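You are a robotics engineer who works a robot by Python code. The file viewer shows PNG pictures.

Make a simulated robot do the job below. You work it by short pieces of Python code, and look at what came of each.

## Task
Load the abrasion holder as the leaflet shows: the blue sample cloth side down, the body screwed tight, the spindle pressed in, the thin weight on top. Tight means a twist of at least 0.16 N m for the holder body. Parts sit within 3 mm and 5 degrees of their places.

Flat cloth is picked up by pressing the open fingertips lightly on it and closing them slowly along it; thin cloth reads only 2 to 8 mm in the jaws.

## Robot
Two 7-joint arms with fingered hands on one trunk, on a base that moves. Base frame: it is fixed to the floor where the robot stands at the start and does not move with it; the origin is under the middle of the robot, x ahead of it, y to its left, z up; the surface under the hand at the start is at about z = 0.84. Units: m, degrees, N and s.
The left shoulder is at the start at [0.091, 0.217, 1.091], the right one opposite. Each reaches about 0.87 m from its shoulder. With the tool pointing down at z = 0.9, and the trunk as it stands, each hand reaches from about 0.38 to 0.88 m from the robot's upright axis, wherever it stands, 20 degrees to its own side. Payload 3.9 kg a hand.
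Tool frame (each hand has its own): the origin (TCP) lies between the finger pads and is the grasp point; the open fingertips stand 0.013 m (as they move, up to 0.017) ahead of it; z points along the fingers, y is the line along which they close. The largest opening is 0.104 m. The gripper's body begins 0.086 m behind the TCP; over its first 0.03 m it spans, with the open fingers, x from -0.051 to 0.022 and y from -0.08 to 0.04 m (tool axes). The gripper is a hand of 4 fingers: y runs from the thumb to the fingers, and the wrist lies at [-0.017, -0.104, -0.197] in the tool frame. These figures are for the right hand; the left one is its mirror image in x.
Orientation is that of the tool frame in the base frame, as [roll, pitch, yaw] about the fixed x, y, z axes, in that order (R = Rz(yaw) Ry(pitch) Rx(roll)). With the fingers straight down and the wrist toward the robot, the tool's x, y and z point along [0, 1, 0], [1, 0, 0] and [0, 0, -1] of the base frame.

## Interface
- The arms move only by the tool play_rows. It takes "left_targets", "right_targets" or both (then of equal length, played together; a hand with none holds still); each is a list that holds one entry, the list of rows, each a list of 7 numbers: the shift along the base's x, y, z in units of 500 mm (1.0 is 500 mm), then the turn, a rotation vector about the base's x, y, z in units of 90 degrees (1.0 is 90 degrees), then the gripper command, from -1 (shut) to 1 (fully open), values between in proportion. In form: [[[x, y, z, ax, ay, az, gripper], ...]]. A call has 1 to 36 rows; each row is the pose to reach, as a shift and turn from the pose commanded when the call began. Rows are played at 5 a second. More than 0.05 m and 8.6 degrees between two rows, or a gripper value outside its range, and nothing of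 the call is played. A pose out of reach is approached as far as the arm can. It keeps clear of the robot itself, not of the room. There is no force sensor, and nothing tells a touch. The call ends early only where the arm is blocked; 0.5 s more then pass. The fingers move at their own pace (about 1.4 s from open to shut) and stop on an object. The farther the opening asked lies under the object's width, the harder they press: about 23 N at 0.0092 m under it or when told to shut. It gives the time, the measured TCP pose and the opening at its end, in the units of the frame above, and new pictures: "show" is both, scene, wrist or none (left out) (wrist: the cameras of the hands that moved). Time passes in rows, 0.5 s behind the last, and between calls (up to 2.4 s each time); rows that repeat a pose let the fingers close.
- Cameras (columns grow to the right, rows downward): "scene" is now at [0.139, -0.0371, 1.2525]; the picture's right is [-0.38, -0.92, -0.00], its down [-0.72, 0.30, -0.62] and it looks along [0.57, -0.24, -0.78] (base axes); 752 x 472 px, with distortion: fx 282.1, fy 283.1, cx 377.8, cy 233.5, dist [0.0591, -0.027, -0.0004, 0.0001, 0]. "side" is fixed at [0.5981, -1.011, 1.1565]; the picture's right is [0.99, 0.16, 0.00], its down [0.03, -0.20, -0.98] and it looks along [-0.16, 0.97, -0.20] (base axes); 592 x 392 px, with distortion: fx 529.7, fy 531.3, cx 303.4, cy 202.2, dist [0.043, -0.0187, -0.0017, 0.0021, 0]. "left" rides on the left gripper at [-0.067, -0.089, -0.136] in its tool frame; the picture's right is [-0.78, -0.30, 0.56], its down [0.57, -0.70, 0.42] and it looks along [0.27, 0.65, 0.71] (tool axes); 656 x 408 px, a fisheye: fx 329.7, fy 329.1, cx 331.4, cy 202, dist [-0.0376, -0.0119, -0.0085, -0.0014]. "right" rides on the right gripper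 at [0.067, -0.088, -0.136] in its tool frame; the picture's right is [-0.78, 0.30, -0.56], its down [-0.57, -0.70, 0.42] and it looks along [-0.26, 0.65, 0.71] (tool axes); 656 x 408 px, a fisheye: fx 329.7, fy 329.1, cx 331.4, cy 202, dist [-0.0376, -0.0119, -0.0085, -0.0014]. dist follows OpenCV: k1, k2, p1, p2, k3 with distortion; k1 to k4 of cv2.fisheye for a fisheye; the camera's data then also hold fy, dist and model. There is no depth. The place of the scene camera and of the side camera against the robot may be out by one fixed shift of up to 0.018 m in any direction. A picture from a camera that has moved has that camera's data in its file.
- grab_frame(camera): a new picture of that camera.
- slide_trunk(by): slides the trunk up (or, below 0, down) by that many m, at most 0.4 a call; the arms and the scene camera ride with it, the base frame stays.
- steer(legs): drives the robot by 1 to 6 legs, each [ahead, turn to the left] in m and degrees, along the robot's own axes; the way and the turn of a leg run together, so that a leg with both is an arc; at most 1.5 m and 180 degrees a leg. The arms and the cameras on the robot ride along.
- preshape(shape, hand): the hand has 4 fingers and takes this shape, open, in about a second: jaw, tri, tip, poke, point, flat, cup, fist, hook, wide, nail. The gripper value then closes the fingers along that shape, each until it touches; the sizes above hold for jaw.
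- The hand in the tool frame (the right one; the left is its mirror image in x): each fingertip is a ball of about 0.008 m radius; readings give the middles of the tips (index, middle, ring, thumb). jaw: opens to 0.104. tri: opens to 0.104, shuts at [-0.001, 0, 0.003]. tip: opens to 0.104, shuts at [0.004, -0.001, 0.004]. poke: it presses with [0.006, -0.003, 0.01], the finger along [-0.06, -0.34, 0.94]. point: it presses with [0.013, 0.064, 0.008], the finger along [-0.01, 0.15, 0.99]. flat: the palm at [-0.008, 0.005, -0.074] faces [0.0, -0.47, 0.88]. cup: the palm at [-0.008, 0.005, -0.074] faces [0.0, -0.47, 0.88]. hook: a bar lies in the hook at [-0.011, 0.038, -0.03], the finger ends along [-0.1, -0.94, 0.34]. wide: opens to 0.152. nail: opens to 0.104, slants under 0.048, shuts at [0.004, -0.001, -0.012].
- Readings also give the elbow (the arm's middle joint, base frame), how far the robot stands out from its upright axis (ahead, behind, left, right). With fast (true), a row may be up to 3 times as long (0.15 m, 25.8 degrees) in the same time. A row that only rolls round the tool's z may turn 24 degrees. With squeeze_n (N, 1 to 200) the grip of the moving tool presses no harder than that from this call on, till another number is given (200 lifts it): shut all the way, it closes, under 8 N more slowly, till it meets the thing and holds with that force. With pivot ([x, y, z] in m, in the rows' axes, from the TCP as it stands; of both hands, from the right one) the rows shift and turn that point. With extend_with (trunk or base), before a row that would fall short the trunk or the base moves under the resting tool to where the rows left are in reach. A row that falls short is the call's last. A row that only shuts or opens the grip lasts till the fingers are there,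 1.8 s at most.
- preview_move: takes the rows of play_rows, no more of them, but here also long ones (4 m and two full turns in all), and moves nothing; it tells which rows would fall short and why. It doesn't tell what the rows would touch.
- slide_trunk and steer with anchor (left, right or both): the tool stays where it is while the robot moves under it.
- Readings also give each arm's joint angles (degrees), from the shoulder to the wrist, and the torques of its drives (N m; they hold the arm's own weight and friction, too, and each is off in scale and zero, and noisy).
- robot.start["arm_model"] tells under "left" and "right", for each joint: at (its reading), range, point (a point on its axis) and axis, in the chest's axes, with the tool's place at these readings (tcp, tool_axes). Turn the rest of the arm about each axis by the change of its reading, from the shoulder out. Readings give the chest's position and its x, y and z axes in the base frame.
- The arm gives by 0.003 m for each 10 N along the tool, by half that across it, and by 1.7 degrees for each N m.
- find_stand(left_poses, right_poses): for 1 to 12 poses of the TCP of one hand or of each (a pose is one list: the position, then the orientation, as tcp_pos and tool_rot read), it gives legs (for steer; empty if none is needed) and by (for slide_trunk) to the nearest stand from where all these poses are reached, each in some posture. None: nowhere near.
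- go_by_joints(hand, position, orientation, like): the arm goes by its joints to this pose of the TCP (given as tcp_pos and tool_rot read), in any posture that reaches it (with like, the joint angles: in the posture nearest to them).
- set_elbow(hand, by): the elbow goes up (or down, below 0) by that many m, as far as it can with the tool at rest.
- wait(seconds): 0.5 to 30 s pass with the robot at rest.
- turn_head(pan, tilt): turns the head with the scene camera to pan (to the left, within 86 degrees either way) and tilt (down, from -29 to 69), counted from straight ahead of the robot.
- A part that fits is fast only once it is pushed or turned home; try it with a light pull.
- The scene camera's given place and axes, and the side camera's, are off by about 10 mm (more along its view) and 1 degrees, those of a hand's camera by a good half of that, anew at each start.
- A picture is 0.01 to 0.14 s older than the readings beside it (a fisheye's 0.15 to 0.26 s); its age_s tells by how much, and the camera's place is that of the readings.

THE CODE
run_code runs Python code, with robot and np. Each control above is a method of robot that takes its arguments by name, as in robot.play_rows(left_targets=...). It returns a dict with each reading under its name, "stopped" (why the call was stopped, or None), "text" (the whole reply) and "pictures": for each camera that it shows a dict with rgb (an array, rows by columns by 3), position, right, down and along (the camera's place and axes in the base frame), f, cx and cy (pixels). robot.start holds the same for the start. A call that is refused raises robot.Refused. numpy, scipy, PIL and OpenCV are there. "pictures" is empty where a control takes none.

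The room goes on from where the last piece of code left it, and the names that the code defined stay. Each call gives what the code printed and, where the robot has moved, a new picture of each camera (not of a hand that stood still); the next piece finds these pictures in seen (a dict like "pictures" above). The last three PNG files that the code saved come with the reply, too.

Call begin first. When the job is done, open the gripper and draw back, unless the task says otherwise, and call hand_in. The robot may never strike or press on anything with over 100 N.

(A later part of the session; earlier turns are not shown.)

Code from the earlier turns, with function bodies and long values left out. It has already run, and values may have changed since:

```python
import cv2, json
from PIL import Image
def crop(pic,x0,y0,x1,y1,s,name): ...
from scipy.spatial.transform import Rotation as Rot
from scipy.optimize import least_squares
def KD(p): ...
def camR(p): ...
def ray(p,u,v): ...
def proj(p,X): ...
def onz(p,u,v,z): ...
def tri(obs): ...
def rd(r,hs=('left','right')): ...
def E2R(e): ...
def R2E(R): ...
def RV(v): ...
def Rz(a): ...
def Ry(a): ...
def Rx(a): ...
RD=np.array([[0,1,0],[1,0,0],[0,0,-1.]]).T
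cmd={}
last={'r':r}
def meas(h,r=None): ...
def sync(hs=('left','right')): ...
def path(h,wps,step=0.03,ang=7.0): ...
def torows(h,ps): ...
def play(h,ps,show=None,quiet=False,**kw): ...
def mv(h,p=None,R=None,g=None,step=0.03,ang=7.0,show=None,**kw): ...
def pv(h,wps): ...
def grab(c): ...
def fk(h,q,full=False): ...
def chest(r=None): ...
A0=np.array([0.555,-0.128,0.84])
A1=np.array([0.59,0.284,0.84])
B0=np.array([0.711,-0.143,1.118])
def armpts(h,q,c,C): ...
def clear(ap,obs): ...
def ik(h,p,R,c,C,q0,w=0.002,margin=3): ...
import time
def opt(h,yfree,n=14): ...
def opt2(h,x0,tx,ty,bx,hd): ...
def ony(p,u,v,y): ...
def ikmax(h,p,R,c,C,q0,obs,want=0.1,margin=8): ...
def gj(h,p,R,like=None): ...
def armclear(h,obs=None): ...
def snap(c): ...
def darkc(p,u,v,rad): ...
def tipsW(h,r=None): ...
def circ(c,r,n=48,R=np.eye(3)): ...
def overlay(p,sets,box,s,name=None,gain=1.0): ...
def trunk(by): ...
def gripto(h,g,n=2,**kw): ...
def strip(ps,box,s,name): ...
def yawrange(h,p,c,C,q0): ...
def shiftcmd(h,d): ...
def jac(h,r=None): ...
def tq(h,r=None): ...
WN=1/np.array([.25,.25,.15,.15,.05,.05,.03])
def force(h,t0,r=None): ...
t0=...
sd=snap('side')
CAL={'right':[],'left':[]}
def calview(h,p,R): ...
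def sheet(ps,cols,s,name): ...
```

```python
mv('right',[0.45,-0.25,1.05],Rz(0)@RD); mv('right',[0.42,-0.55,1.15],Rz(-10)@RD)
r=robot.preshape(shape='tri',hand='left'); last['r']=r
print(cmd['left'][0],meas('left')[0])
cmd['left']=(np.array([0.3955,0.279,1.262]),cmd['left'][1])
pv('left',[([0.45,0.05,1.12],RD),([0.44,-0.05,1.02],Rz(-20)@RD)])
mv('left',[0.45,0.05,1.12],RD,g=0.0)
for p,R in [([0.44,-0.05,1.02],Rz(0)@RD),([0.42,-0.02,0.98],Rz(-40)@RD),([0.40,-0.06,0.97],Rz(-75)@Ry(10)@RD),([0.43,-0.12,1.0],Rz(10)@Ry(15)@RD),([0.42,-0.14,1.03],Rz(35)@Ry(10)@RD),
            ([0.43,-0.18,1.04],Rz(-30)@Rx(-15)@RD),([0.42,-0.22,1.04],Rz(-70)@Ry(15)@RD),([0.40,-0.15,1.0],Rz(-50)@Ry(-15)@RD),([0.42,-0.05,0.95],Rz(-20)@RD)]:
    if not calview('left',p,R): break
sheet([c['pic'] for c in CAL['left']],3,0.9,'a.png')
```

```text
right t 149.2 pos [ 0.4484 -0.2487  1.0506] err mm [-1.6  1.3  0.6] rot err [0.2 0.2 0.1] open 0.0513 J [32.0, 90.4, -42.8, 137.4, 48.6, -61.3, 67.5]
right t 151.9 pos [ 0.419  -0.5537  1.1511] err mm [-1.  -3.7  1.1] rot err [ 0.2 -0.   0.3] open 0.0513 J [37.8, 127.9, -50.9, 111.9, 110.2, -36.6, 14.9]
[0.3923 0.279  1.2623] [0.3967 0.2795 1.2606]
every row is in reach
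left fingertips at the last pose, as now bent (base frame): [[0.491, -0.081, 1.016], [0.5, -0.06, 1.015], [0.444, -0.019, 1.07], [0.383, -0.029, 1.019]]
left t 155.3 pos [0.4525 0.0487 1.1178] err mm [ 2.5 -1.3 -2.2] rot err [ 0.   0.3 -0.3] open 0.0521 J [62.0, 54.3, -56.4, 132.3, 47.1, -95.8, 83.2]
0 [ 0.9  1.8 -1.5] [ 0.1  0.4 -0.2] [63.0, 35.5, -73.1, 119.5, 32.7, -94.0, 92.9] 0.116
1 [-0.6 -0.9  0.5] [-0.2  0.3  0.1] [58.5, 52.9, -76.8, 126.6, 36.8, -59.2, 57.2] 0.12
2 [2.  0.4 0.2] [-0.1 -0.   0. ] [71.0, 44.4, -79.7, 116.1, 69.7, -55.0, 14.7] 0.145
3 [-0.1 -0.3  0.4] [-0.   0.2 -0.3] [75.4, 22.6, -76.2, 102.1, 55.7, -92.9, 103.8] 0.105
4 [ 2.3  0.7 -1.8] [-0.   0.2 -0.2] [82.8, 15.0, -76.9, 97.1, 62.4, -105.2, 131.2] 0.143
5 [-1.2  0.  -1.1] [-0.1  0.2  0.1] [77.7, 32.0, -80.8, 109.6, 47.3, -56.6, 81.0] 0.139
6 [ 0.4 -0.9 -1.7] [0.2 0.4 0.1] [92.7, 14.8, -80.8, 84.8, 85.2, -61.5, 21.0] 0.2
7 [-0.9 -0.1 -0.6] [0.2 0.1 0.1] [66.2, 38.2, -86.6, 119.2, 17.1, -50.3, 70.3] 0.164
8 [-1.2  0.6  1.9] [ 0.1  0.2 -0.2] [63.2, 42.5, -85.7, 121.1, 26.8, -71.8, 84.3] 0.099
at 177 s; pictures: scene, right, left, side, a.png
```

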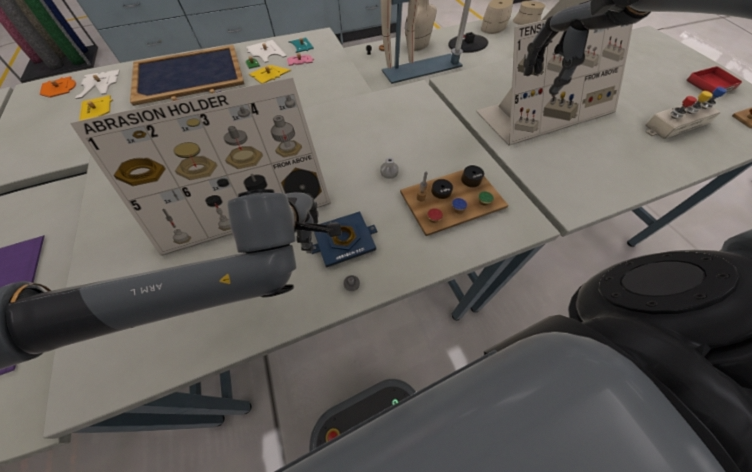

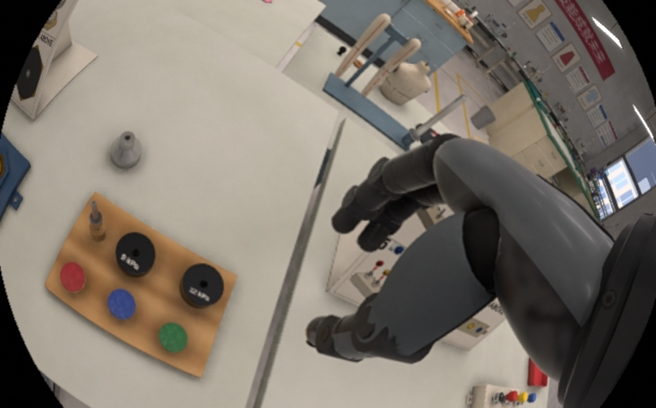

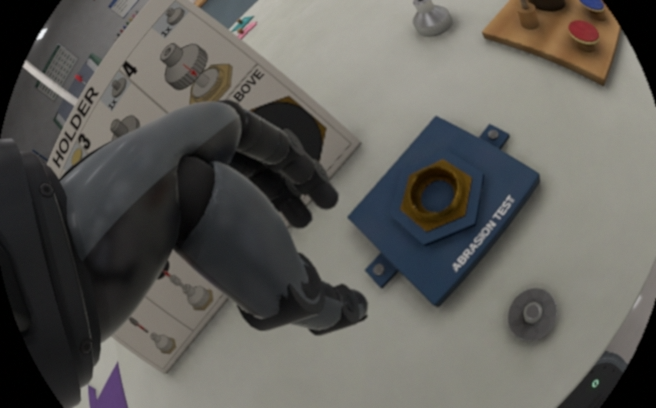

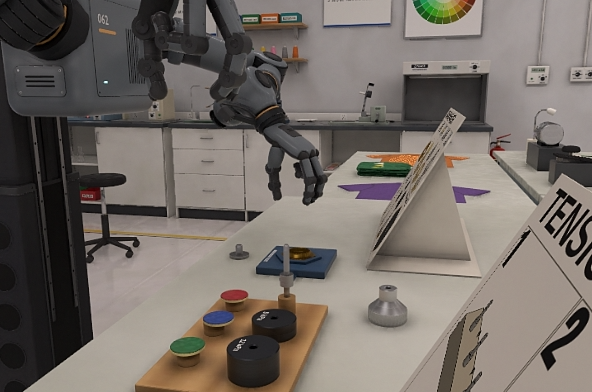

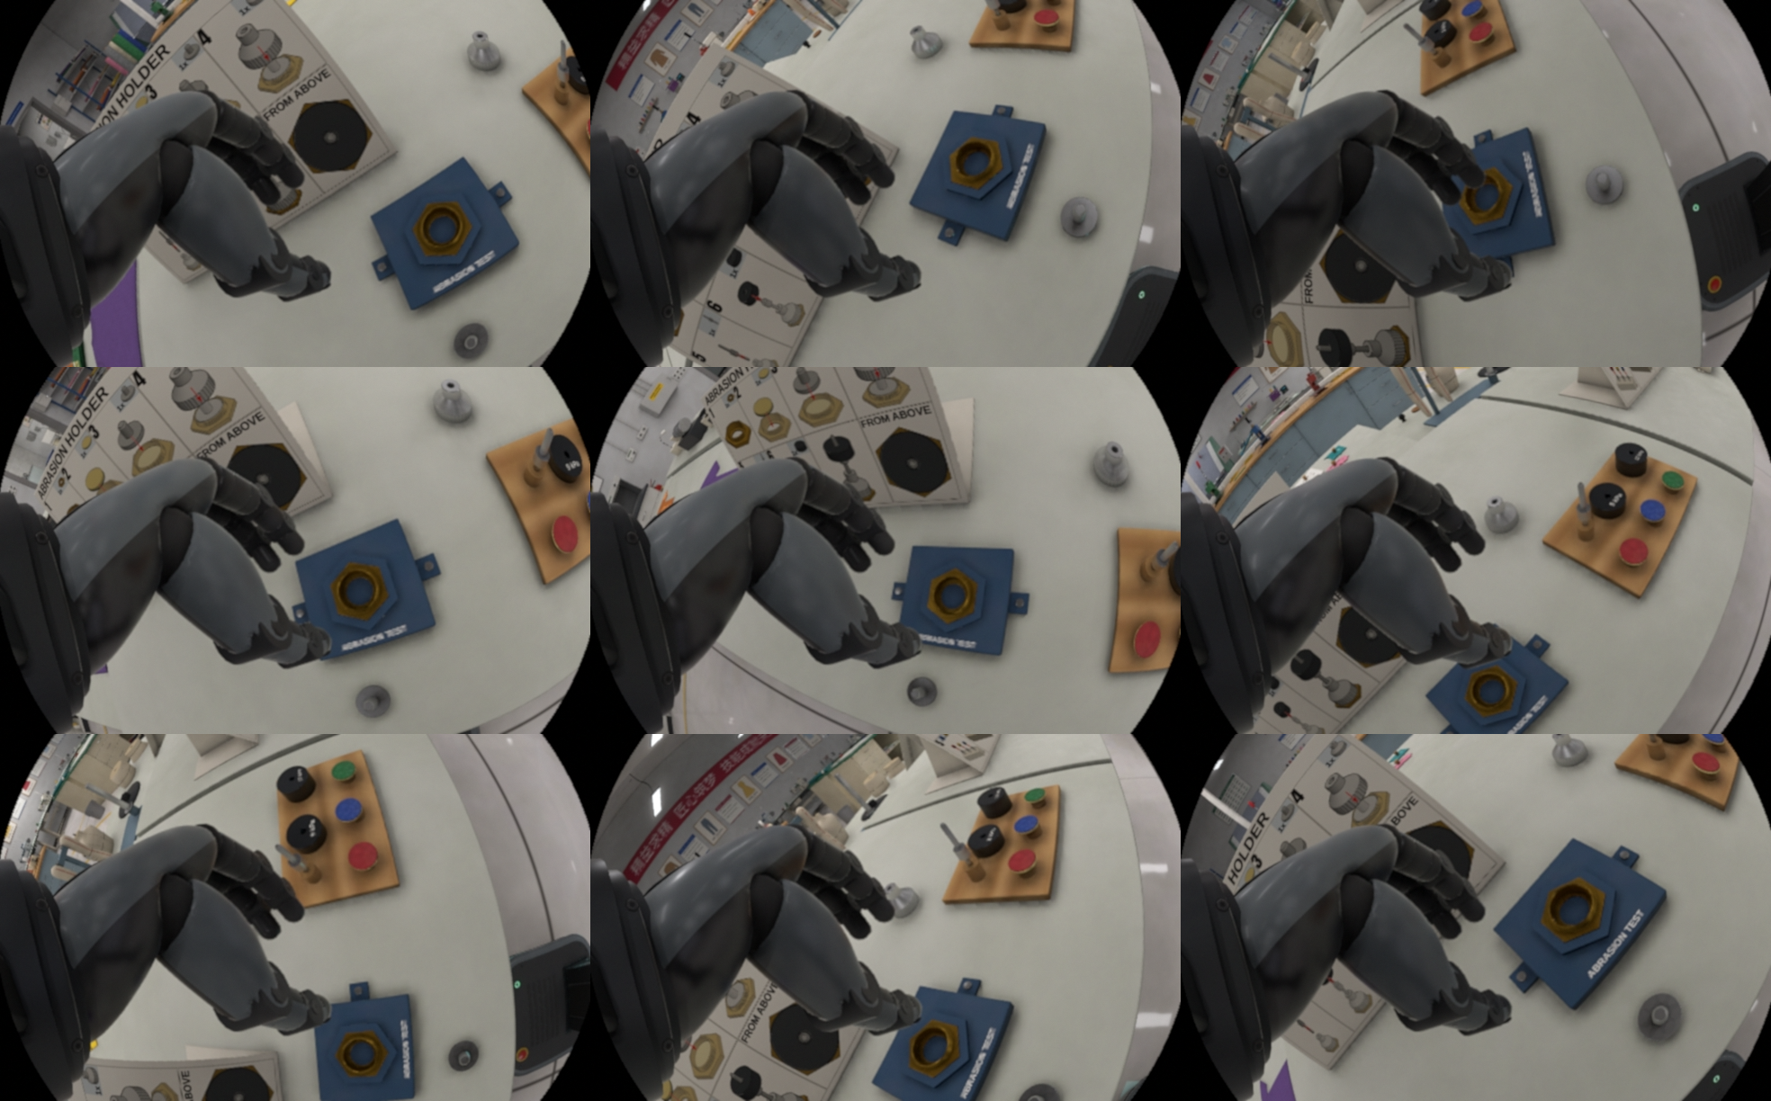

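```python
NOM={}
for h in CAL:
    ts=[];Rs=[]
    for c_ in CAL[h]:
        p,R=c_['meas']; ts.append(R.T@(c_['pic']['position']-p)); Rs.append(R.T@camR(c_['pic']))
    NOM[h]=(np.mean(ts,0),Rot.from_matrix(Rs).mean().as_matrix()); print(h,NOM[h][0],np.std(ts,0))
HE={h:(NOM[h][0].copy(),NOM[h][1].copy()) for h in NOM}
HE['right']=(NOM['right'][0],NOM['right'][1]@RV([np.degrees(5/330),-np.degrees(4/330),0]))
def mkcam(pic,p,R,he):
    q=dict(pic); M=R@he[1]; q['position']=p+R@he[0]; q['right'],q['down'],q['along']=M[:,0],M[:,1],M[:,2]; return q
def rect(p,c,U,V,half,res):
    n=int(round(half/res)); a=np.arange(-n,n+1)*res; A,B=np.meshgrid(a,a)
    X=c+A.reshape(-1,1)*U+B.reshape(-1,1)*V; uv=proj(p,X).reshape(len(a),len(a),2).astype(np.float32)
    return cv2.remap(p['rgb'],uv[...,0],uv[...,1],cv2.INTER_CUBIC),uv
EU=np.array([0,-1.,0]);EV=np.array([-1.,0,0])
ALL=[(h,c_) for h in ('right','left') for c_ in CAL[h]]
for h,c_ in ALL: c_['pose']=c_['cmd']
def cam(h,c_): return mkcam(c_['pic'],*c_['pose'],HE[h])
# hand masks
MASK={}
for h in CAL:
    st=np.array([c_['pic']['rgb'].astype(float).mean(2) for c_ in CAL[h]]); m=(st.max(0)<125)|(st.max(0)<20)
    m=cv2.morphologyEx(m.astype(np.uint8),cv2.MORPH_CLOSE,np.ones((9,9))); MASK[h]=cv2.dilate(m,np.ones((7,7)))
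Image.fromarray(np.hstack([MASK['right'],MASK['left']])*255).save('c.png')
a=rect(cam(*ALL[10]),np.array([0.44,-0.12,0.855]),EU,EV,0.15,0.0004)[0]
b=rect(cam(*ALL[6]),np.array([0.44,-0.42,0.87]),EU,EV,0.15,0.0004)[0]
Image.fromarray(np.hstack([a,b])).save('a.png')
LU=(A0-A1)/np.linalg.norm(A0-A1); LV=(A0-B0)-LU*((A0-B0)@LU); LV/=np.linalg.norm(LV)
LC=A0-LU*0.12-LV*0.12
Image.fromarray(np.hstack([rect(cam(*ALL[i]),LC,LU,LV,0.15,0.0004)[0] for i in (9,15)])).save('b.png')
```

```text
right [ 0.067  -0.0886 -0.1364] [0.001  0.0007 0.0003]
left [-0.0674 -0.0883 -0.1361] [0.0009 0.001  0.0005]
at 177 s; pictures: c.png, a.png, b.png
```

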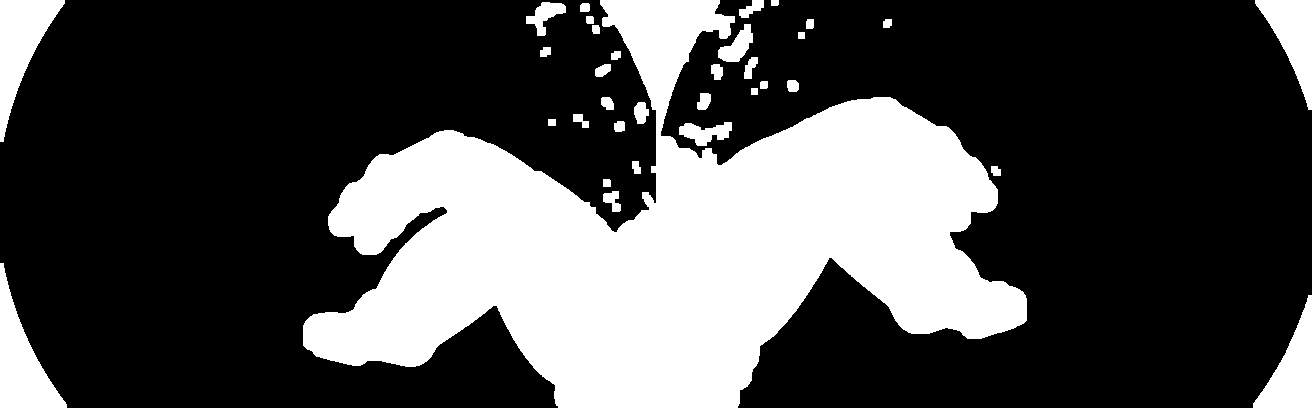

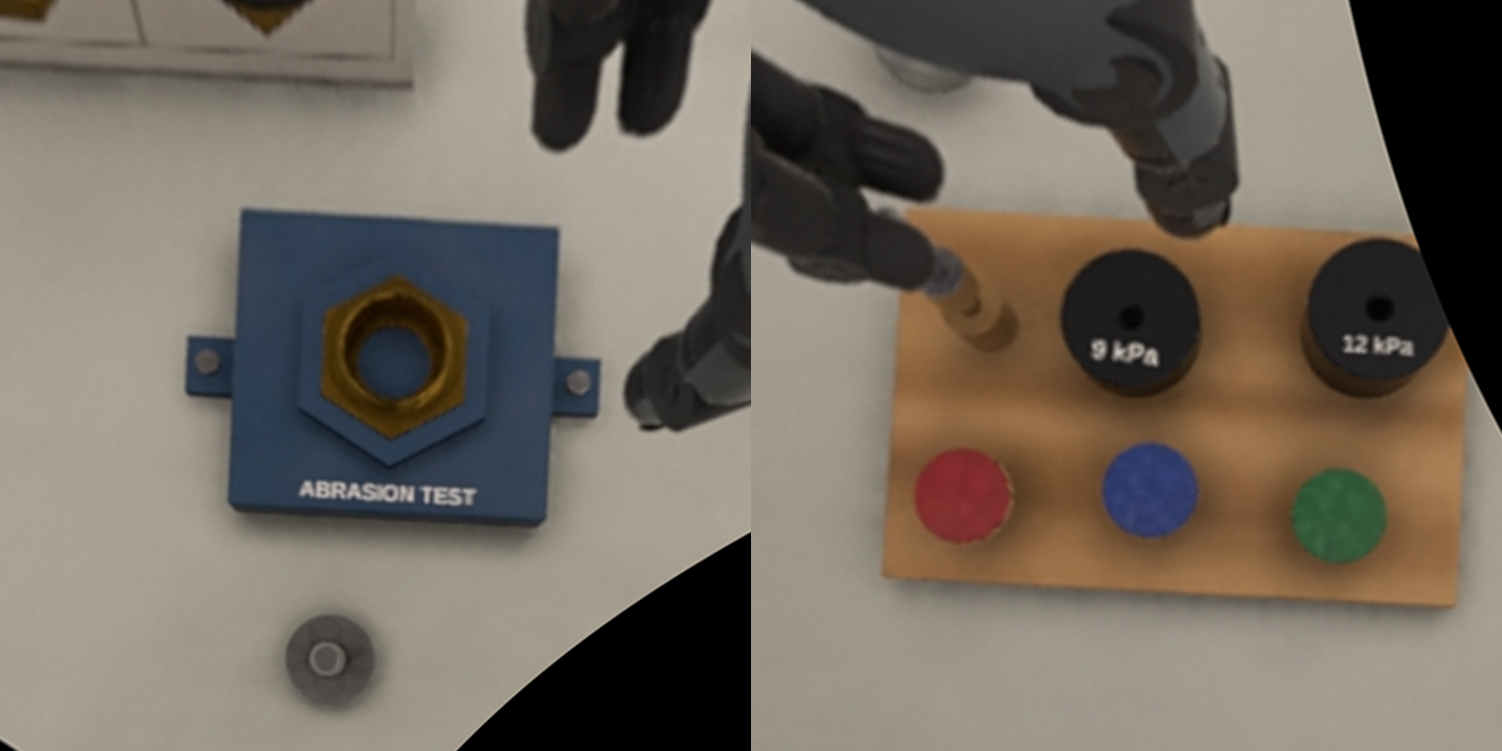

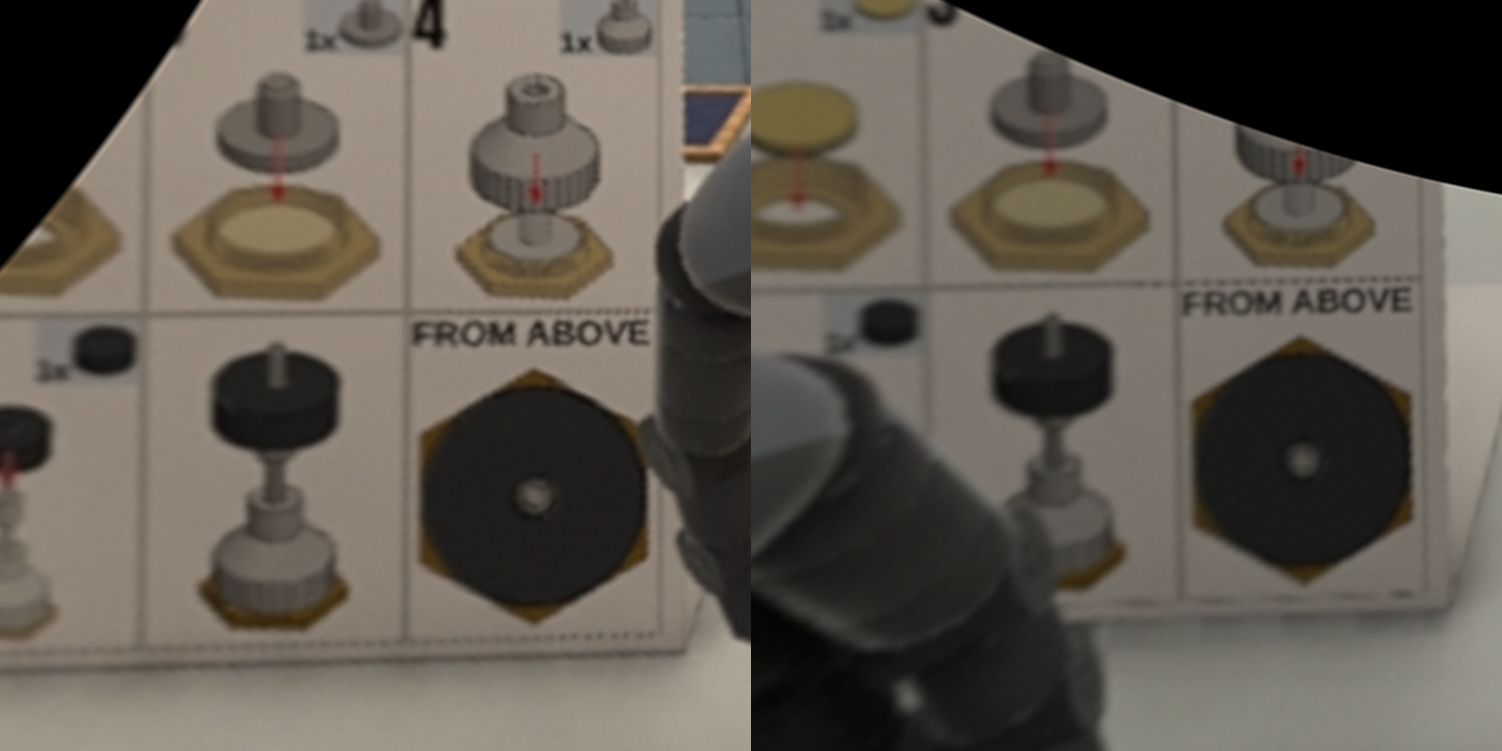

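```python
def pix2X(c,U,V,u,v): return c+U*(u-375)*0.0004+V*(v-375)*0.0004
FE={}
def addf(name,ref,X,U,V,half,z=None):
    cm=cam(*ALL[ref]); uv=proj(cm,X)[0]
    if z is not None: X=onz(cm,*uv,z)
    FE[name]=dict(ref=ref,X=X,U=U,V=V,half=half,uv=uv)
c1=np.array([0.44,-0.12,0.855]);c2=np.array([0.44,-0.42,0.87])
addf('txt',10,pix2X(c1,EU,EV,388,493),EU,EV,(0.040,0.008),0.854)
addf('scL',10,pix2X(c1,EU,EV,207,361),EU,EV,(0.008,0.008),0.848)
addf('scR',10,pix2X(c1,EU,EV,578,382),EU,EV,(0.008,0.008),0.848)
addf('t9',6,pix2X(c2,EU,EV,374,353),EU,EV,(0.017,0.009),0.872)
addf('t12',6,pix2X(c2,EU,EV,627,346),EU,EV,(0.017,0.009),0.886)
for n,(u,v) in dict(red=(212,496),blue=(399,490),green=(587,516)).items(): addf(n,6,pix2X(c2,EU,EV,u,v),EU,EV,(0.023,0.023),0.872)
for n,(u,v,a,b) in dict(dot=(534,497,.05,.052),frm=(450,334,.018,.018),abv=(580,334,.025,.018),p3n=(278,240,.04,.03),p3i=(278,125,.03,.03),p4=(535,150,.03,.035),p4n=(535,250,.035,.025),fin=(275,400,.03,.03),fin2=(275,570,.035,.03)).items(): addf(n,9,pix2X(LC,LU,LV,u,v),LU,LV,(a,b))
def chan(im,name):
    im=im.astype(np.float32); s=im.sum(2)+10
    if name=='red': return np.clip((im[...,0]-im[...,1])/s,0.24,0.34)*2000
    if name=='blue': return np.clip((im[...,2]-im[...,0])/s,-0.1,0.15)*800
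    if name=='green': return np.clip((im[...,1]-im[...,0])/s,-0.05,0.15)*800
    return im.mean(2)
def matchall(search,thr=0.8):
    OB=[]; res=0.0004
    for n,f in FE.items():
        hx,hy=[int(round(a/res)) for a in f['half']]; s=int(round(search/res)); H=max(hx,hy)+s
        cr=cam(*ALL[f['ref']]); N=np.cross(f['U'],f['V']); o,d=ray(cr,*f['uv']); Xr=o+d*((f['X']-o)@N)/(d@N)
        T=chan(rect(cr,Xr,f['U'],f['V'],H*res,res)[0],n)[H-hy:H+hy+1,H-hx:H+hx+1]
        for i,(h,c_) in enumerate(ALL):
            cm=cam(h,c_); o=np.array(cm['position']); dd=(f['X']-o)/np.linalg.norm(f['X']-o)
            if abs(dd@N)<0.45 or dd@np.array(cm['along'])<0.5: continue
            im,uv=rect(cm,f['X'],f['U'],f['V'],H*res,res)
            I=chan(im,n)[H-hy-s:H+hy+s+1,H-hx-s:H+hx+s+1]
            m=cv2.GaussianBlur(cv2.matchTemplate(I,T,cv2.TM_CCOEFF_NORMED),(0,0),0.7); _,mx,_,(x,y)=cv2.minMaxLoc(m)
            if mx<thr or x in (0,2*s) or y in (0,2*s): continue
            sub=uv[H-hy+y-s:H+hy+y-s+1,H-hx+x-s:H+hx+x-s+1].reshape(-1,2)
            if sub.min()<0 or sub[:,0].max()>655 or sub[:,1].max()>407 or MASK[h][sub[:,1].astype(int),sub[:,0].astype(int)].mean()>0.02: continue
            dx=0.5*(m[y,x-1]-m[y,x+1])/(m[y,x-1]-2*m[y,x]+m[y,x+1]); dy=0.5*(m[y-1,x]-m[y+1,x])/(m[y-1,x]-2*m[y,x]+m[y+1,x])
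            OB.append((n,i,proj(cm,f['X']+f['U']*(x+dx-s)*res+f['V']*(y+dy-s)*res)[0],mx))
    return OB
def BA(OB,sp=0.0008,sr=0.15):
    names=list(FE); nv=len(ALL)
    def unpack(x):
        he={h:(NOM[h][0]+x[9*k:9*k+3],NOM[h][1]@Rot.from_rotvec(x[9*k+3:9*k+6]).as_matrix()) for k,h in enumerate(('right','left'))}
        off={h:x[9*k+6:9*k+9] for k,h in enumerate(('right','left'))}
        dv=x[18:18+6*nv].reshape(nv,6); X=x[18+6*nv:].reshape(-1,3)
        poses=[(c_['cmd'][0]+off[h]+dv[i,:3],Rot.from_rotvec(dv[i,3:]).as_matrix()@c_['cmd'][1]) for i,(h,c_) in enumerate(ALL)]
        return he,off,dv,X,poses
    idx=[[j for j,o in enumerate(OB) if o[1]==i] for i in range(nv)]; fi=np.array([names.index(o[0]) for o in OB]); UV=np.array([o[2] for o in OB])
    def f(x):
        he,off,dv,X,poses=unpack(x); e=np.zeros((len(OB),2)); ex=[]
        for i,(h,c_) in enumerate(ALL):
            if idx[i]: e[idx[i]]=proj(mkcam(c_['pic'],*poses[i],he[h]),X[fi[idx[i]]])-UV[idx[i]]
            ex+=[(poses[i][0]-c_['meas'][0])/0.0011,(poses[i][0]+poses[i][1]@NOM[h][0]-c_['pic']['position'])/0.0013,np.degrees(Rot.from_matrix(poses[i][1]@c_['meas'][1].T).as_rotvec())/0.15]
        return np.r_[e.ravel()/0.35,(dv[:,:3]/sp).ravel(),(np.degrees(dv[:,3:])/sr).ravel(),np.concatenate(ex),x[[0,1,2,9,10,11]]/0.006,x[[3,4,5,12,13,14]]/0.015,(X-X0).ravel()/0.05]
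    X0=np.array([FE[n]['X'] for n in names]); x0=np.r_[np.zeros(18+6*nv),X0.ravel()]
    s=least_squares(f,x0,loss='soft_l1',f_scale=2,x_scale=0.001,max_nfev=25); he,off,dv,X,poses=unpack(s.x)
    e=f(s.x)[:2*len(OB)].reshape(-1,2)*0.35
    for h in he: HE[h]=he[h]; print(h,'dt mm',((he[h][0]-NOM[h][0])*1000).round(1),'drot',np.degrees(Rot.from_matrix(NOM[h][1].T@he[h][1]).as_rotvec()).round(2),'off',(off[h]*1000).round(1))
    for i,(h,c_) in enumerate(ALL): c_['pose']=poses[i]
    for j,n in enumerate(names): FE[n]['X']=X[j]
    print('n',len(OB),'median px',np.median(np.linalg.norm(e,axis=1)).round(2),'max',np.abs(e).max().round(1),'dv mm',(dv[:,:3].std(0)*1000).round(2),np.degrees(dv[:,3:].std(0)).round(2))
    cov=np.linalg.inv(s.jac.T@s.jac); print('sd',(np.sqrt(np.diag(cov))[:18]*1000).round(1))
    return off,e,dv
t0=time.time()
OB=matchall(0.02,0.75); off,e,dv=BA(OB); print(time.time()-t0)
OB=matchall(0.005); off,e,dv=BA(OB)
for n in FE: print(n,FE[n]['X'],sum(o[0]==n for o in OB),np.round(np.mean([np.linalg.norm(e[j]) for j,o in enumerate(OB) if o[0]==n]),2))
```

```text
right dt mm [ 8.7  0.4 -0.2] drot [-0.35  0.4  -0.06] off [ 0.5 -0.1 -0.3]
left dt mm [ 3.7 -8.   4.2] drot [-0.21 -0.13  0.01] off [ 0.2  0.2 -0.4]
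n 131 median px 0.12 max 0.6 dv mm [0.68 0.58 0.83] [0.11 0.09 0.12]
sd [0.6 0.6 1.  1.8 1.6 1.6 0.4 0.4 0.4 0.6 0.6 1.  1.9 1.9 1.7 0.4 0.4 0.4]
33.74576449394226
right dt mm [8.7 0.5 0. ] drot [-0.36  0.39 -0.05] off [ 0.5 -0.1 -0.3]
left dt mm [ 3.6 -7.9  4.6] drot [-0.24 -0.16  0.03] off [ 0.2  0.2 -0.4]
n 133 median px 0.09 max 0.4 dv mm [0.66 0.56 0.83] [0.11 0.09 0.12]
sd [0.6 0.6 1.  1.8 1.6 1.6 0.4 0.4 0.4 0.6 0.6 1.  1.9 1.8 1.6 0.4 0.4 0.4]
txt [ 0.3906 -0.1216  0.8539] 13 0.17
scL [ 0.447  -0.0486  0.8475] 7 0.24
scR [ 0.4376 -0.2012  0.8473] 17 0.21
t9 [ 0.4489 -0.4226  0.8725] 13 0.12
t12 [ 0.4478 -0.5216  0.8825] 7 0.14
red [ 0.3925 -0.3577  0.8713] 16 0.1
blue [ 0.3942 -0.4319  0.8707] 7 0.06
green [ 0.3831 -0.5068  0.8704] 4 0.09
dot [ 0.598  -0.0777  0.8997] 5 0.09
frm [ 0.6326 -0.0466  0.9572] 7 0.1
abv [ 0.6297 -0.0977  0.9567] 8 0.06
p3n [0.6556 0.0195 0.9903] 4 0.02
p3i [0.6788 0.0185 1.0304] 4 0.06
p4 [ 0.668  -0.082   1.0217] 4 0.09
p4n [ 0.6477 -0.0807  0.9864] 6 0.07
fin [0.6238 0.0221 0.9348] 4 0.06
fin2 [0.5897 0.0229 0.8766] 7 0.11
at 177 s; pictures: none, as the robot has not moved
```

```python
dm=np.array([c_['meas'][0]-c_['cmd'][0] for h,c_ in ALL]); dp=np.array([c_['pic']['position']-c_['cmd'][0]-c_['cmd'][1]@NOM[h][0] for h,c_ in ALL]); dt=np.array([c_['pose'][0]-c_['cmd'][0] for h,c_ in ALL])
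print('true-cmd',dt.std(0)*1000,'true-meas',(dt-dm).std(0)*1000,'true-pic',(dt-dp).std(0)*1000,'meas-pic',(dm-dp).std(0)*1000)
print(np.round(np.c_[dt,dm,dp]*1000,1))
def zoom(p,X,half,size=500,sets=(),gain=1.3):
    uv=proj(p,X)[0]; d=np.linalg.norm(np.array(X)-p['position']); r=max(6,int(half/d*p['f'])); u,v=int(round(uv[0])),int(round(uv[1]))
    s=size/(2*r); im=overlay(p,list(sets),(u-r,v-r,u+r,v+r),s,gain=gain); return cv2.resize(im,(size,size))
def vzoom(p,X,half,size=500,sets=(),gain=1.3,up=(0,0,1)):
    X=np.array(X,float); o=np.array(p['position']); d=(X-o)/np.linalg.norm(X-o); U=np.cross(d,up); U/=np.linalg.norm(U); V=np.cross(d,U)
    n=size//2; res=half/n; im=rect(p,X,U,V,half,res)[0][:size,:size]; im=(255*(im/255.)**(1/gain)).astype(np.uint8)
    cols=[(255,0,0),(0,255,0),(0,200,255),(255,255,0),(255,0,255),(255,128,0)]
    for i,S_ in enumerate(sets):
        S_=np.atleast_2d(S_); Q=o+(S_-o)*(((X-o)@d)/((S_-o)@d))[:,None]-X
        for a,b in zip(Q@U/res+n,Q@V/res+n): cv2.circle(im,(int(round(a)),int(round(b))),1,cols[i%6],-1)
    return im
NUT=np.array([0.4435,-0.1255,0.866])
sheet([vzoom(cam(*ALL[i]),NUT,0.042,560,gain=1.7) for i in (10,9,19,12,14,8)],3,1,'a.png')
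```

```text
true-cmd [0.6698 0.5767 0.8262] true-meas [0.6686 0.525  0.5602] true-pic [0.631  0.6537 0.5405] meas-pic [0.9745 0.7734 0.3519]
[[ 0.3  0.3  0.5 -0.1 -0.1  2.1 -0.1  1.3  1.9]
 [ 1.4  0.6 -1.7  1.7  0.1 -2.7  2.3  0.5 -1.9]
 [-0.6 -0.6 -1.  -0.8  0.4 -1.1  0.2 -0.6 -0.7]
 [ 0.5 -0.2  1.5  0.6 -0.6  1.7  0.7 -0.1  2.1]
 [ 0.8 -0.1 -0.2  0.2  0.  -0.1  1.5 -0.9  0. ]
 [ 1.3 -0.4 -1.   1.1  0.4 -1.6  1.5 -0.  -1.7]
 [ 1.2 -0.5 -0.1  2.1 -0.3 -0.2  1.3 -0.8 -0.7]
 [-0.8  0.4 -0.9 -1.3  0.7 -1.4 -0.3  0.9 -1. ]
 [ 0.9 -0.5 -0.4  0.7 -0.8 -0.5  1.2 -2.3 -0.6]
 [ 0.3 -1.1  0.4 -0.8 -0.7  0.8  0.2 -2.1  1.5]
 [-0.6  0.9  0.1 -0.4  0.4  0.  -0.3  0.3  0.4]
 [ 1.   1.2 -1.1  0.9  1.8 -1.5  1.8  2.3 -0.6]
 [ 0.1 -0.6  0.1 -0.6 -0.9  0.5  1.3 -0.5  0.7]
 [ 1.1 -0.3  0.4  2.   0.4  0.2 -0.3 -0.7  0.7]
 [ 0.2 -0.3  0.5 -0.1 -0.3  0.4 -0.5 -0.2  0.5]
 [ 0.8  0.3 -1.1  2.3  0.7 -1.8  1.5 -0.1 -1.1]
 [-0.5 -0.2 -0.8 -1.2  0.  -1.1  0.7 -0.  -0.9]
 [-0.1  0.3 -1.2  0.4 -0.9 -1.7  0.7  0.2 -1.6]
 [-0.3  0.3 -0.7 -0.9 -0.1 -0.6 -0.5  0.1 -0.4]
 [-0.1  0.8  1.  -1.2  0.6  1.9  0.3  0.6  2.2]]
at 177 s; pictures: a.png
```

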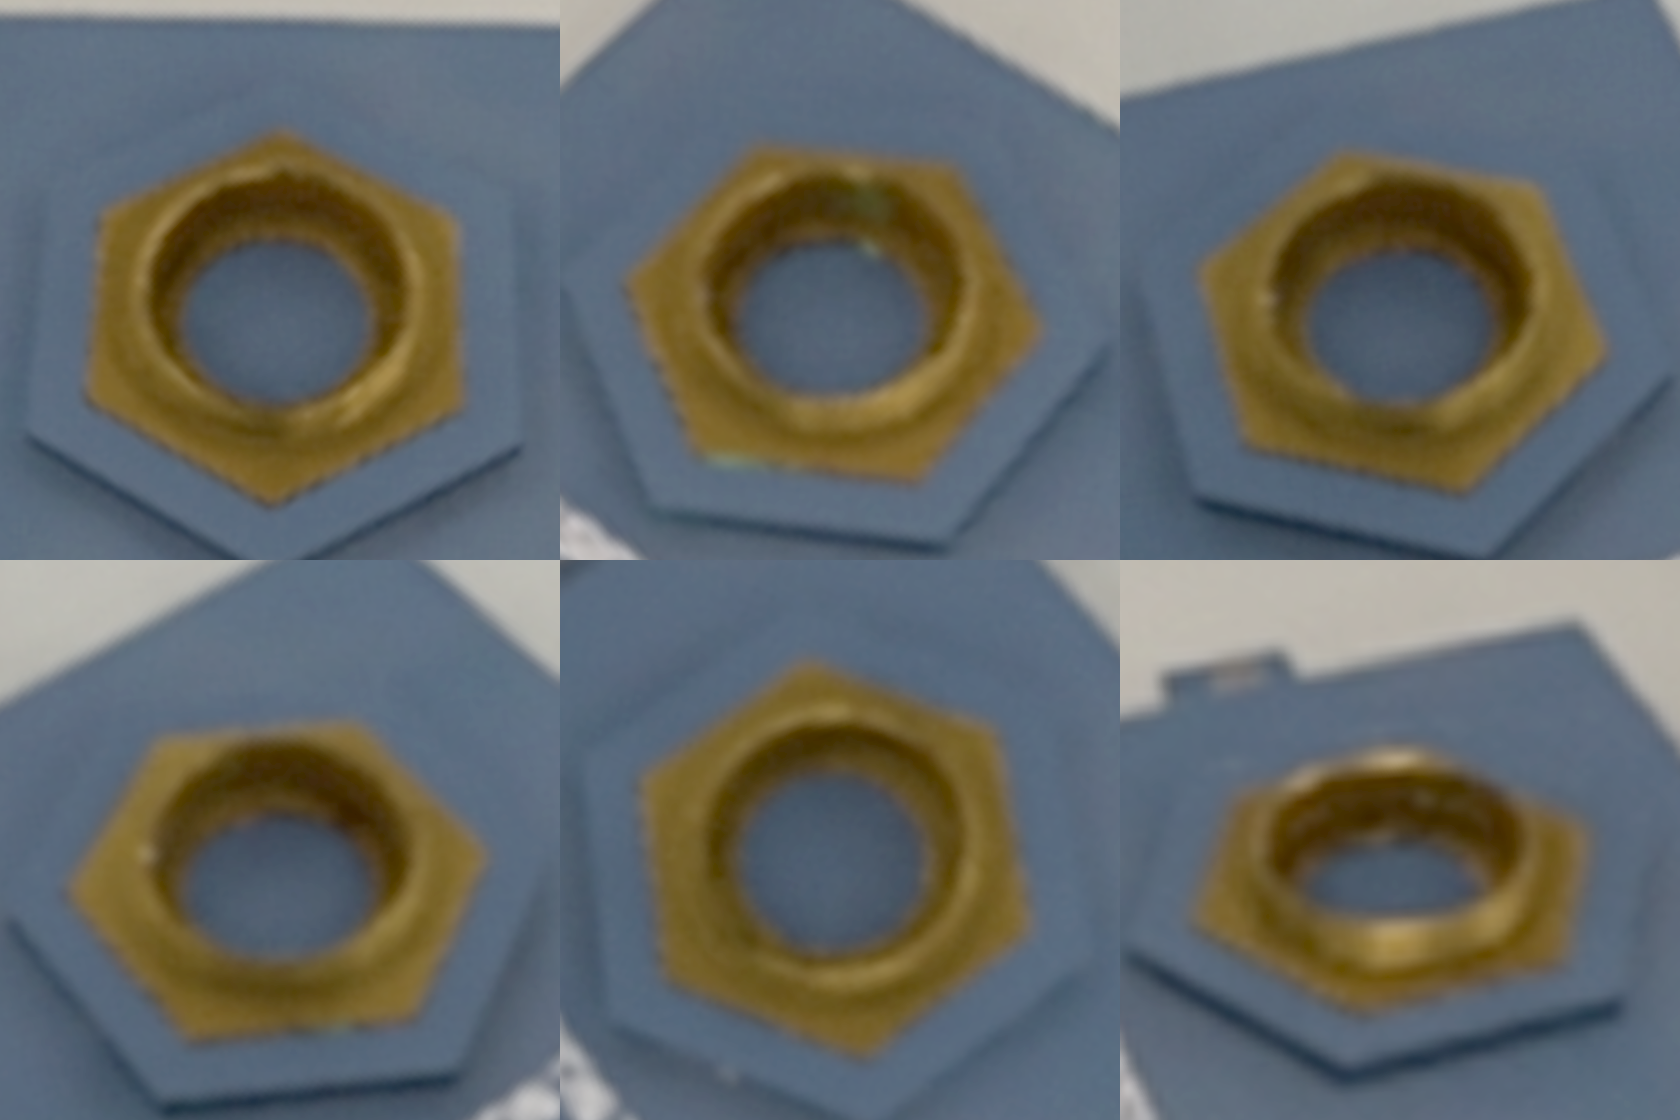

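```python
from scipy.ndimage import map_coordinates, gaussian_filter1d
def edges(p,c,r,fn,sign,w=0.002,n=72,R=np.eye(3),mask=None):
    a=np.linspace(0,2*np.pi,n,endpoint=False); t=np.linspace(-w,w,41); D=np.c_[np.cos(a),np.sin(a),0*a]@R.T
    X=np.array(c)+D[:,None,:]*(r+t)[None,:,None]; uv=proj(p,X.reshape(-1,3)).reshape(n,41,2)
    G=fn(p['rgb'].astype(float)); pr=map_coordinates(G,[uv[...,1],uv[...,0]],order=3,mode='nearest'); g=gaussian_filter1d(pr,2,axis=1,order=1)
    g=np.abs(g) if sign==0 else g*sign
    out=[]
    for i in range(n):
        k=g[i].argmax()
        if k<3 or k>37: continue
        if uv[i].min()<0 or uv[i,:,0].max()>G.shape[1]-1 or uv[i,:,1].max()>G.shape[0]-1: continue
        if mask is not None and mask[int(uv[i,k,1]),int(uv[i,k,0])]: continue
        d=0.5*(g[i,k-1]-g[i,k+1])/(g[i,k-1]-2*g[i,k]+g[i,k+1]); out.append((*(uv[i,k]+d*(uv[i,k+1]-uv[i,k-1])/2),g[i,k],a[i]))
    return np.array(out).reshape(-1,4)
def rays(p,uv): return np.array([ray(p,u,v)[1] for u,v in uv])
def fitcirc(cams,c,r,fn,sign,w=0.002,fixz=False,fixr=False,part=None,it=3,keep=0.4,verbose=True):
    c=np.array(c,float)
    for k in range(it):
        O=[];D=[]
        for p,m in cams:
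            e=edges(p,c,r,fn,sign,w,mask=m)
            if part is not None and len(e):
                dd=np.array(p['position'])-c; az=np.arctan2(dd[1],dd[0]); cs=np.cos(e[:,3]-az); e=e[(cs>=part[0])&(cs<=part[1])]
            if len(e)<5: continue
            e=e[e[:,2]>keep*np.percentile(e[:,2],80)]; D.append(rays(p,e[:,:2])); O.append(np.tile(p['position'],(len(e),1)))
        O=np.vstack(O);D=np.vstack(D)
        def f(x):
            z=c[2] if fixz else x[2]; Q=O+D*((z-O[:,2])/D[:,2])[:,None]; return (np.hypot(Q[:,0]-x[0],Q[:,1]-x[1])-(r if fixr else x[3]))*1000
        s=least_squares(f,np.r_[c,r],loss='cauchy',f_scale=0.25,x_scale=0.001); c=np.r_[s.x[:2],c[2] if fixz else s.x[2]]; r=r if fixr else s.x[3]
    if verbose: print('c',(c*1000).round(2),'dia',round(r*2000,2),'n',len(O),'med',np.median(np.abs(f(s.x))).round(2))
    return c,r
gray=lambda I:I.mean(2)
bl=lambda I:(I[...,2]-I[...,0])/(I.sum(2)+10)*300
CM=lambda ids:[(cam(*ALL[i]),MASK[ALL[i][0]]) for i in ids]
nv=CM((10,9,19,12,14,15,11,7,17))
print('hole'); ch,rh=fitcirc(nv,[0.4435,-0.1255,0.856],0.0145,bl,-1,part=(-1,0.3))
print('bore'); cb,rb=fitcirc(nv,[0.4435,-0.1255,0.868],0.0197,gray,1,w=0.0015)
print('blue'); cbl,rbl=fitcirc(CM((1,4,5,6,16,17)),FE['blue']['X'],0.019,bl,-1)
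print('insert'); ci,ri=fitcirc(CM((10,9,19,12,13,14,17)),[0.326,-0.104,0.845],0.0178,gray,1,w=0.004,part=(-1,0.2))
print('w9'); cw,rw=fitcirc(CM((0,1,5,6,17,16)),[0.4635,-0.4235,0.8725],0.0275,gray,1,w=0.003,part=(-1,0.0))
sheet([vzoom(cam(*ALL[i]),NUT,0.03,560,gain=1.7,sets=[circ(cb,rb),circ(ch,rh),circ(cb-[0,0,0.008],0.022)]) for i in (10,9,19,12,14,8)],3,1,'a.png')
sheet([vzoom(cam(*ALL[i]),ci+[0,0,0.005],0.03,460,gain=1.2,sets=[circ(ci,ri)]) for i in (10,9,19,12,5,8)],3,1,'b.png')
```

```text
hole
c [ 442.39 -124.65  854.36] dia 29.91 n 387 med 0.39
bore
c [ 442.63 -125.14  865.41] dia 39.18 n 561 med 0.26
blue
c [ 394.15 -431.75  870.62] dia 37.16 n 432 med 0.24
insert
c [324.31 -96.26 848.21] dia 36.65 n 258 med 0.23
w9
c [ 463.71 -424.39  870.76] dia 55.68 n 216 med 0.15
at 177 s; pictures: a.png, b.png
```

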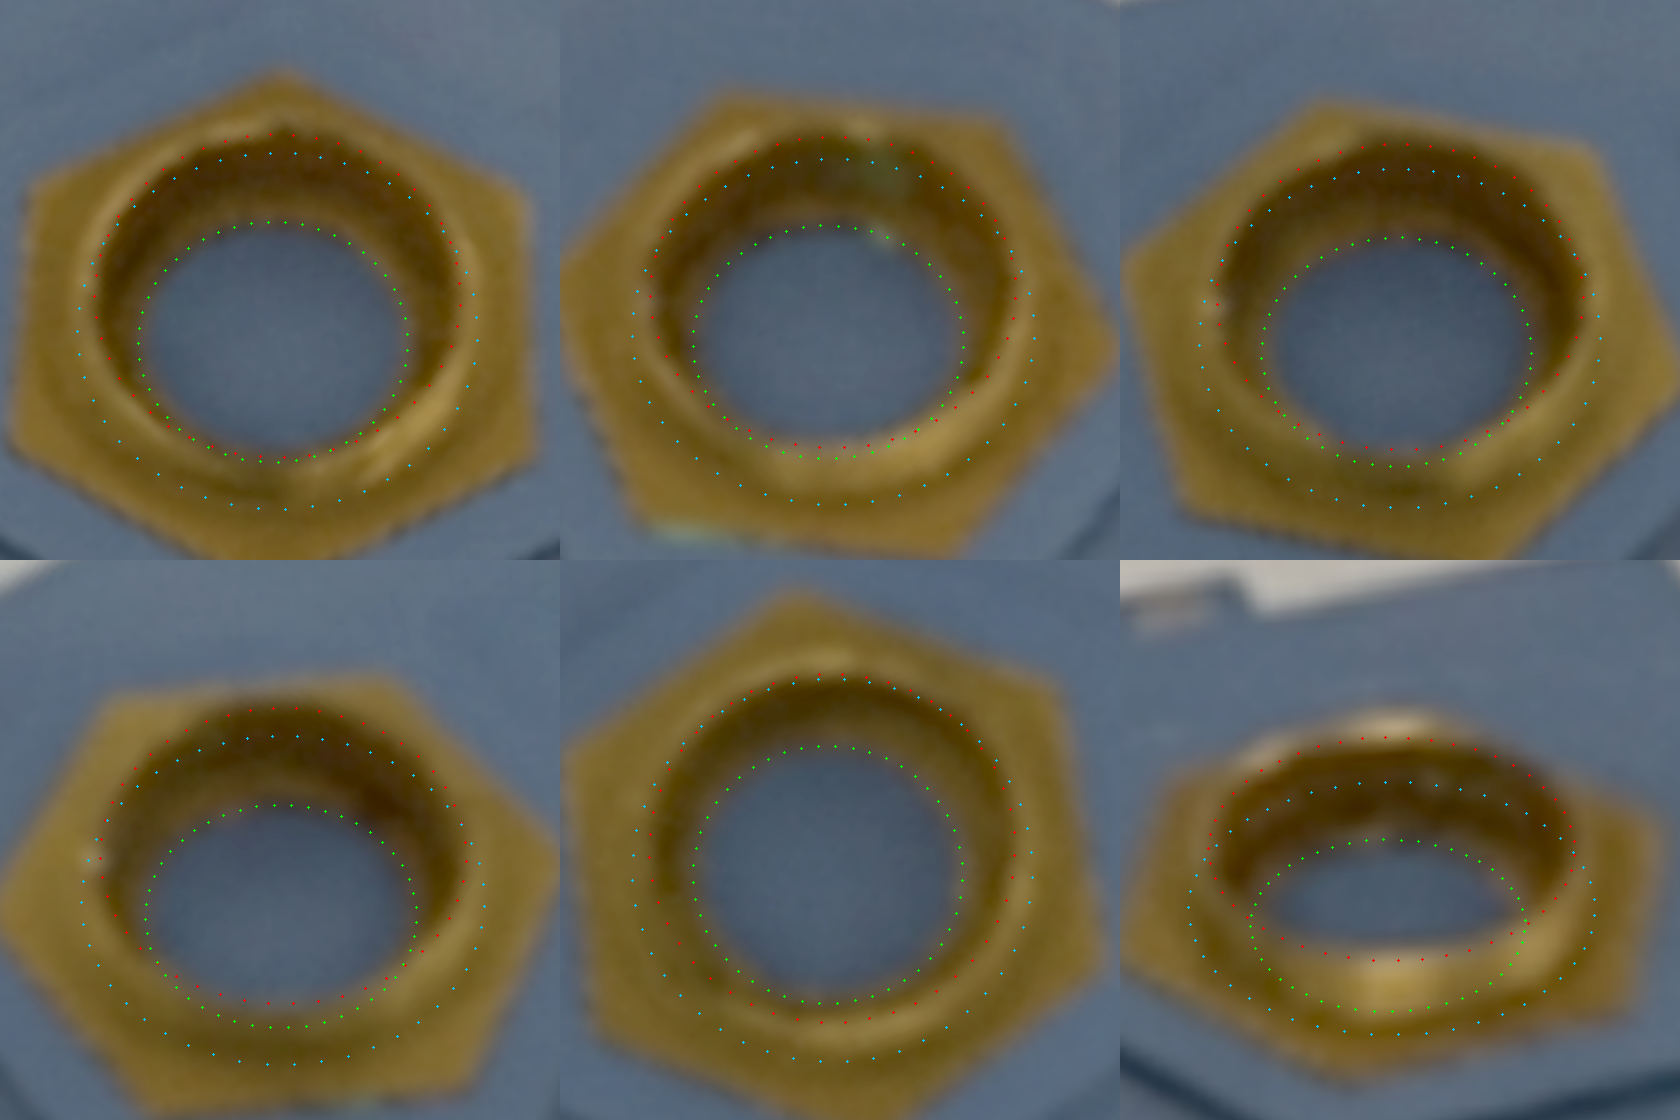

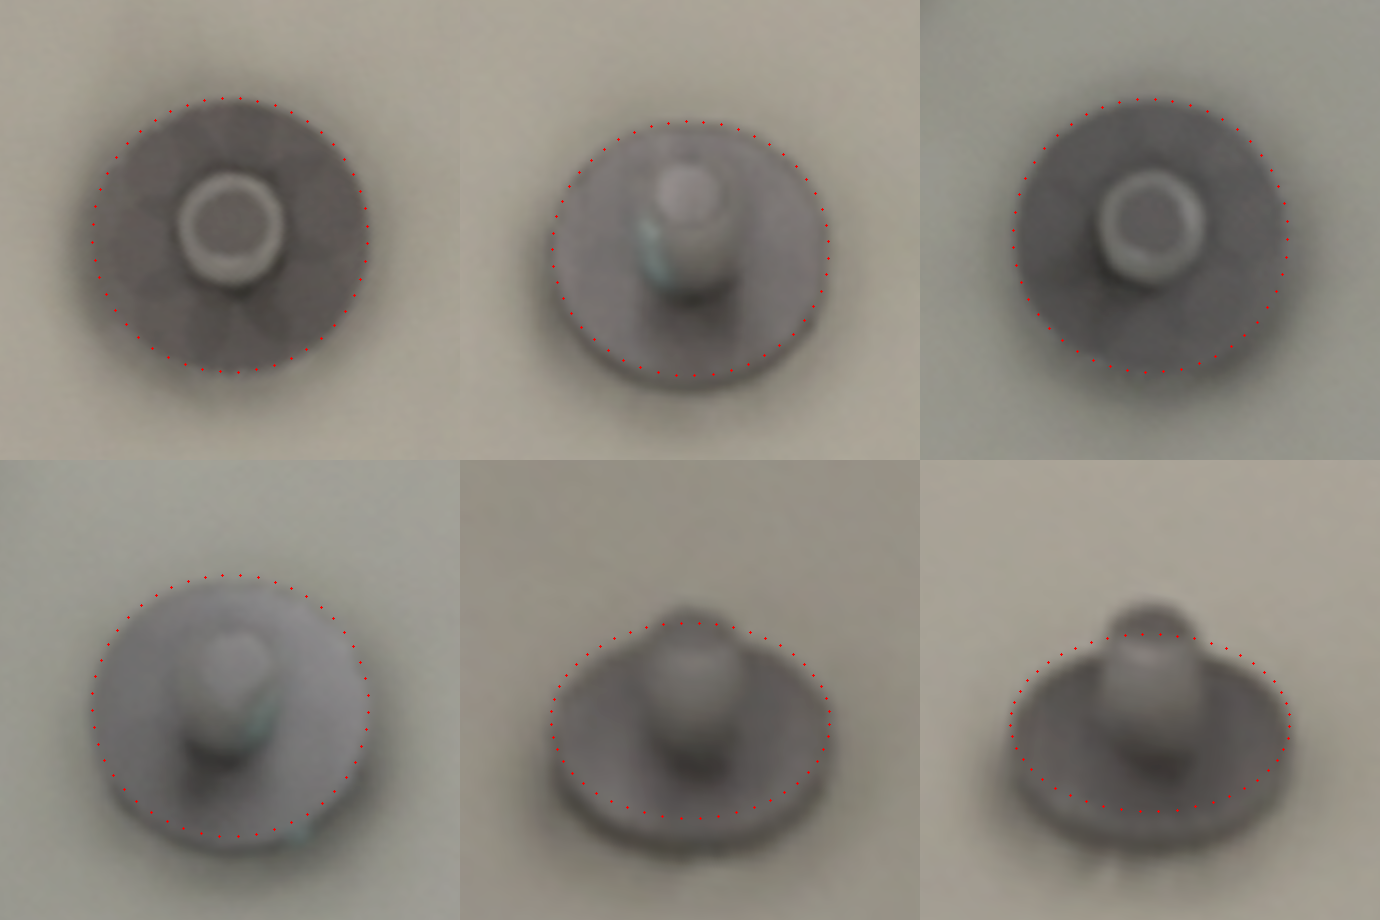

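```python
NUT=np.array([0.4426,-0.1252,0.867])
sd=CAL['left'][-1]['side']
def colc(p,name,u,v,r):
    I=p['rgb'].astype(float); s=I.sum(2)+10
    w={'red':np.clip(((I[...,0]-I[...,1])/s-0.2)/0.1,0,1),'blue':np.clip(((I[...,2]-I[...,0])/s+0.05)/0.25,0,1),'green':np.clip(((I[...,1]-I[...,0])/s+0.0)/0.15,0,1)}[name]
    y,x=np.mgrid[:I.shape[0],:I.shape[1]]; w=w*((x-u)**2+(y-v)**2<r*r); return np.array([(w*x).sum(),(w*y).sum()])/w.sum()
print([colc(sd,n,u,v,22) for n,u,v in (('red',234,295),('blue',218,317),('green',187,345))])
crop(sd,150,225,420,392,5.5,'a.png')
# spindle and body from hand views
SP=np.array([0.465,-0.357,0.90])
sheet([vzoom(cam(*ALL[i]),SP,0.06,560,gain=1.2) for i in (10,8,18,16,7,2)],3,1,'b.png')
```

```text
[array([233.9005, 294.9863]), array([217.7438, 316.7118]), array([186.9208, 344.8806])]
at 177 s; pictures: a.png, b.png
```

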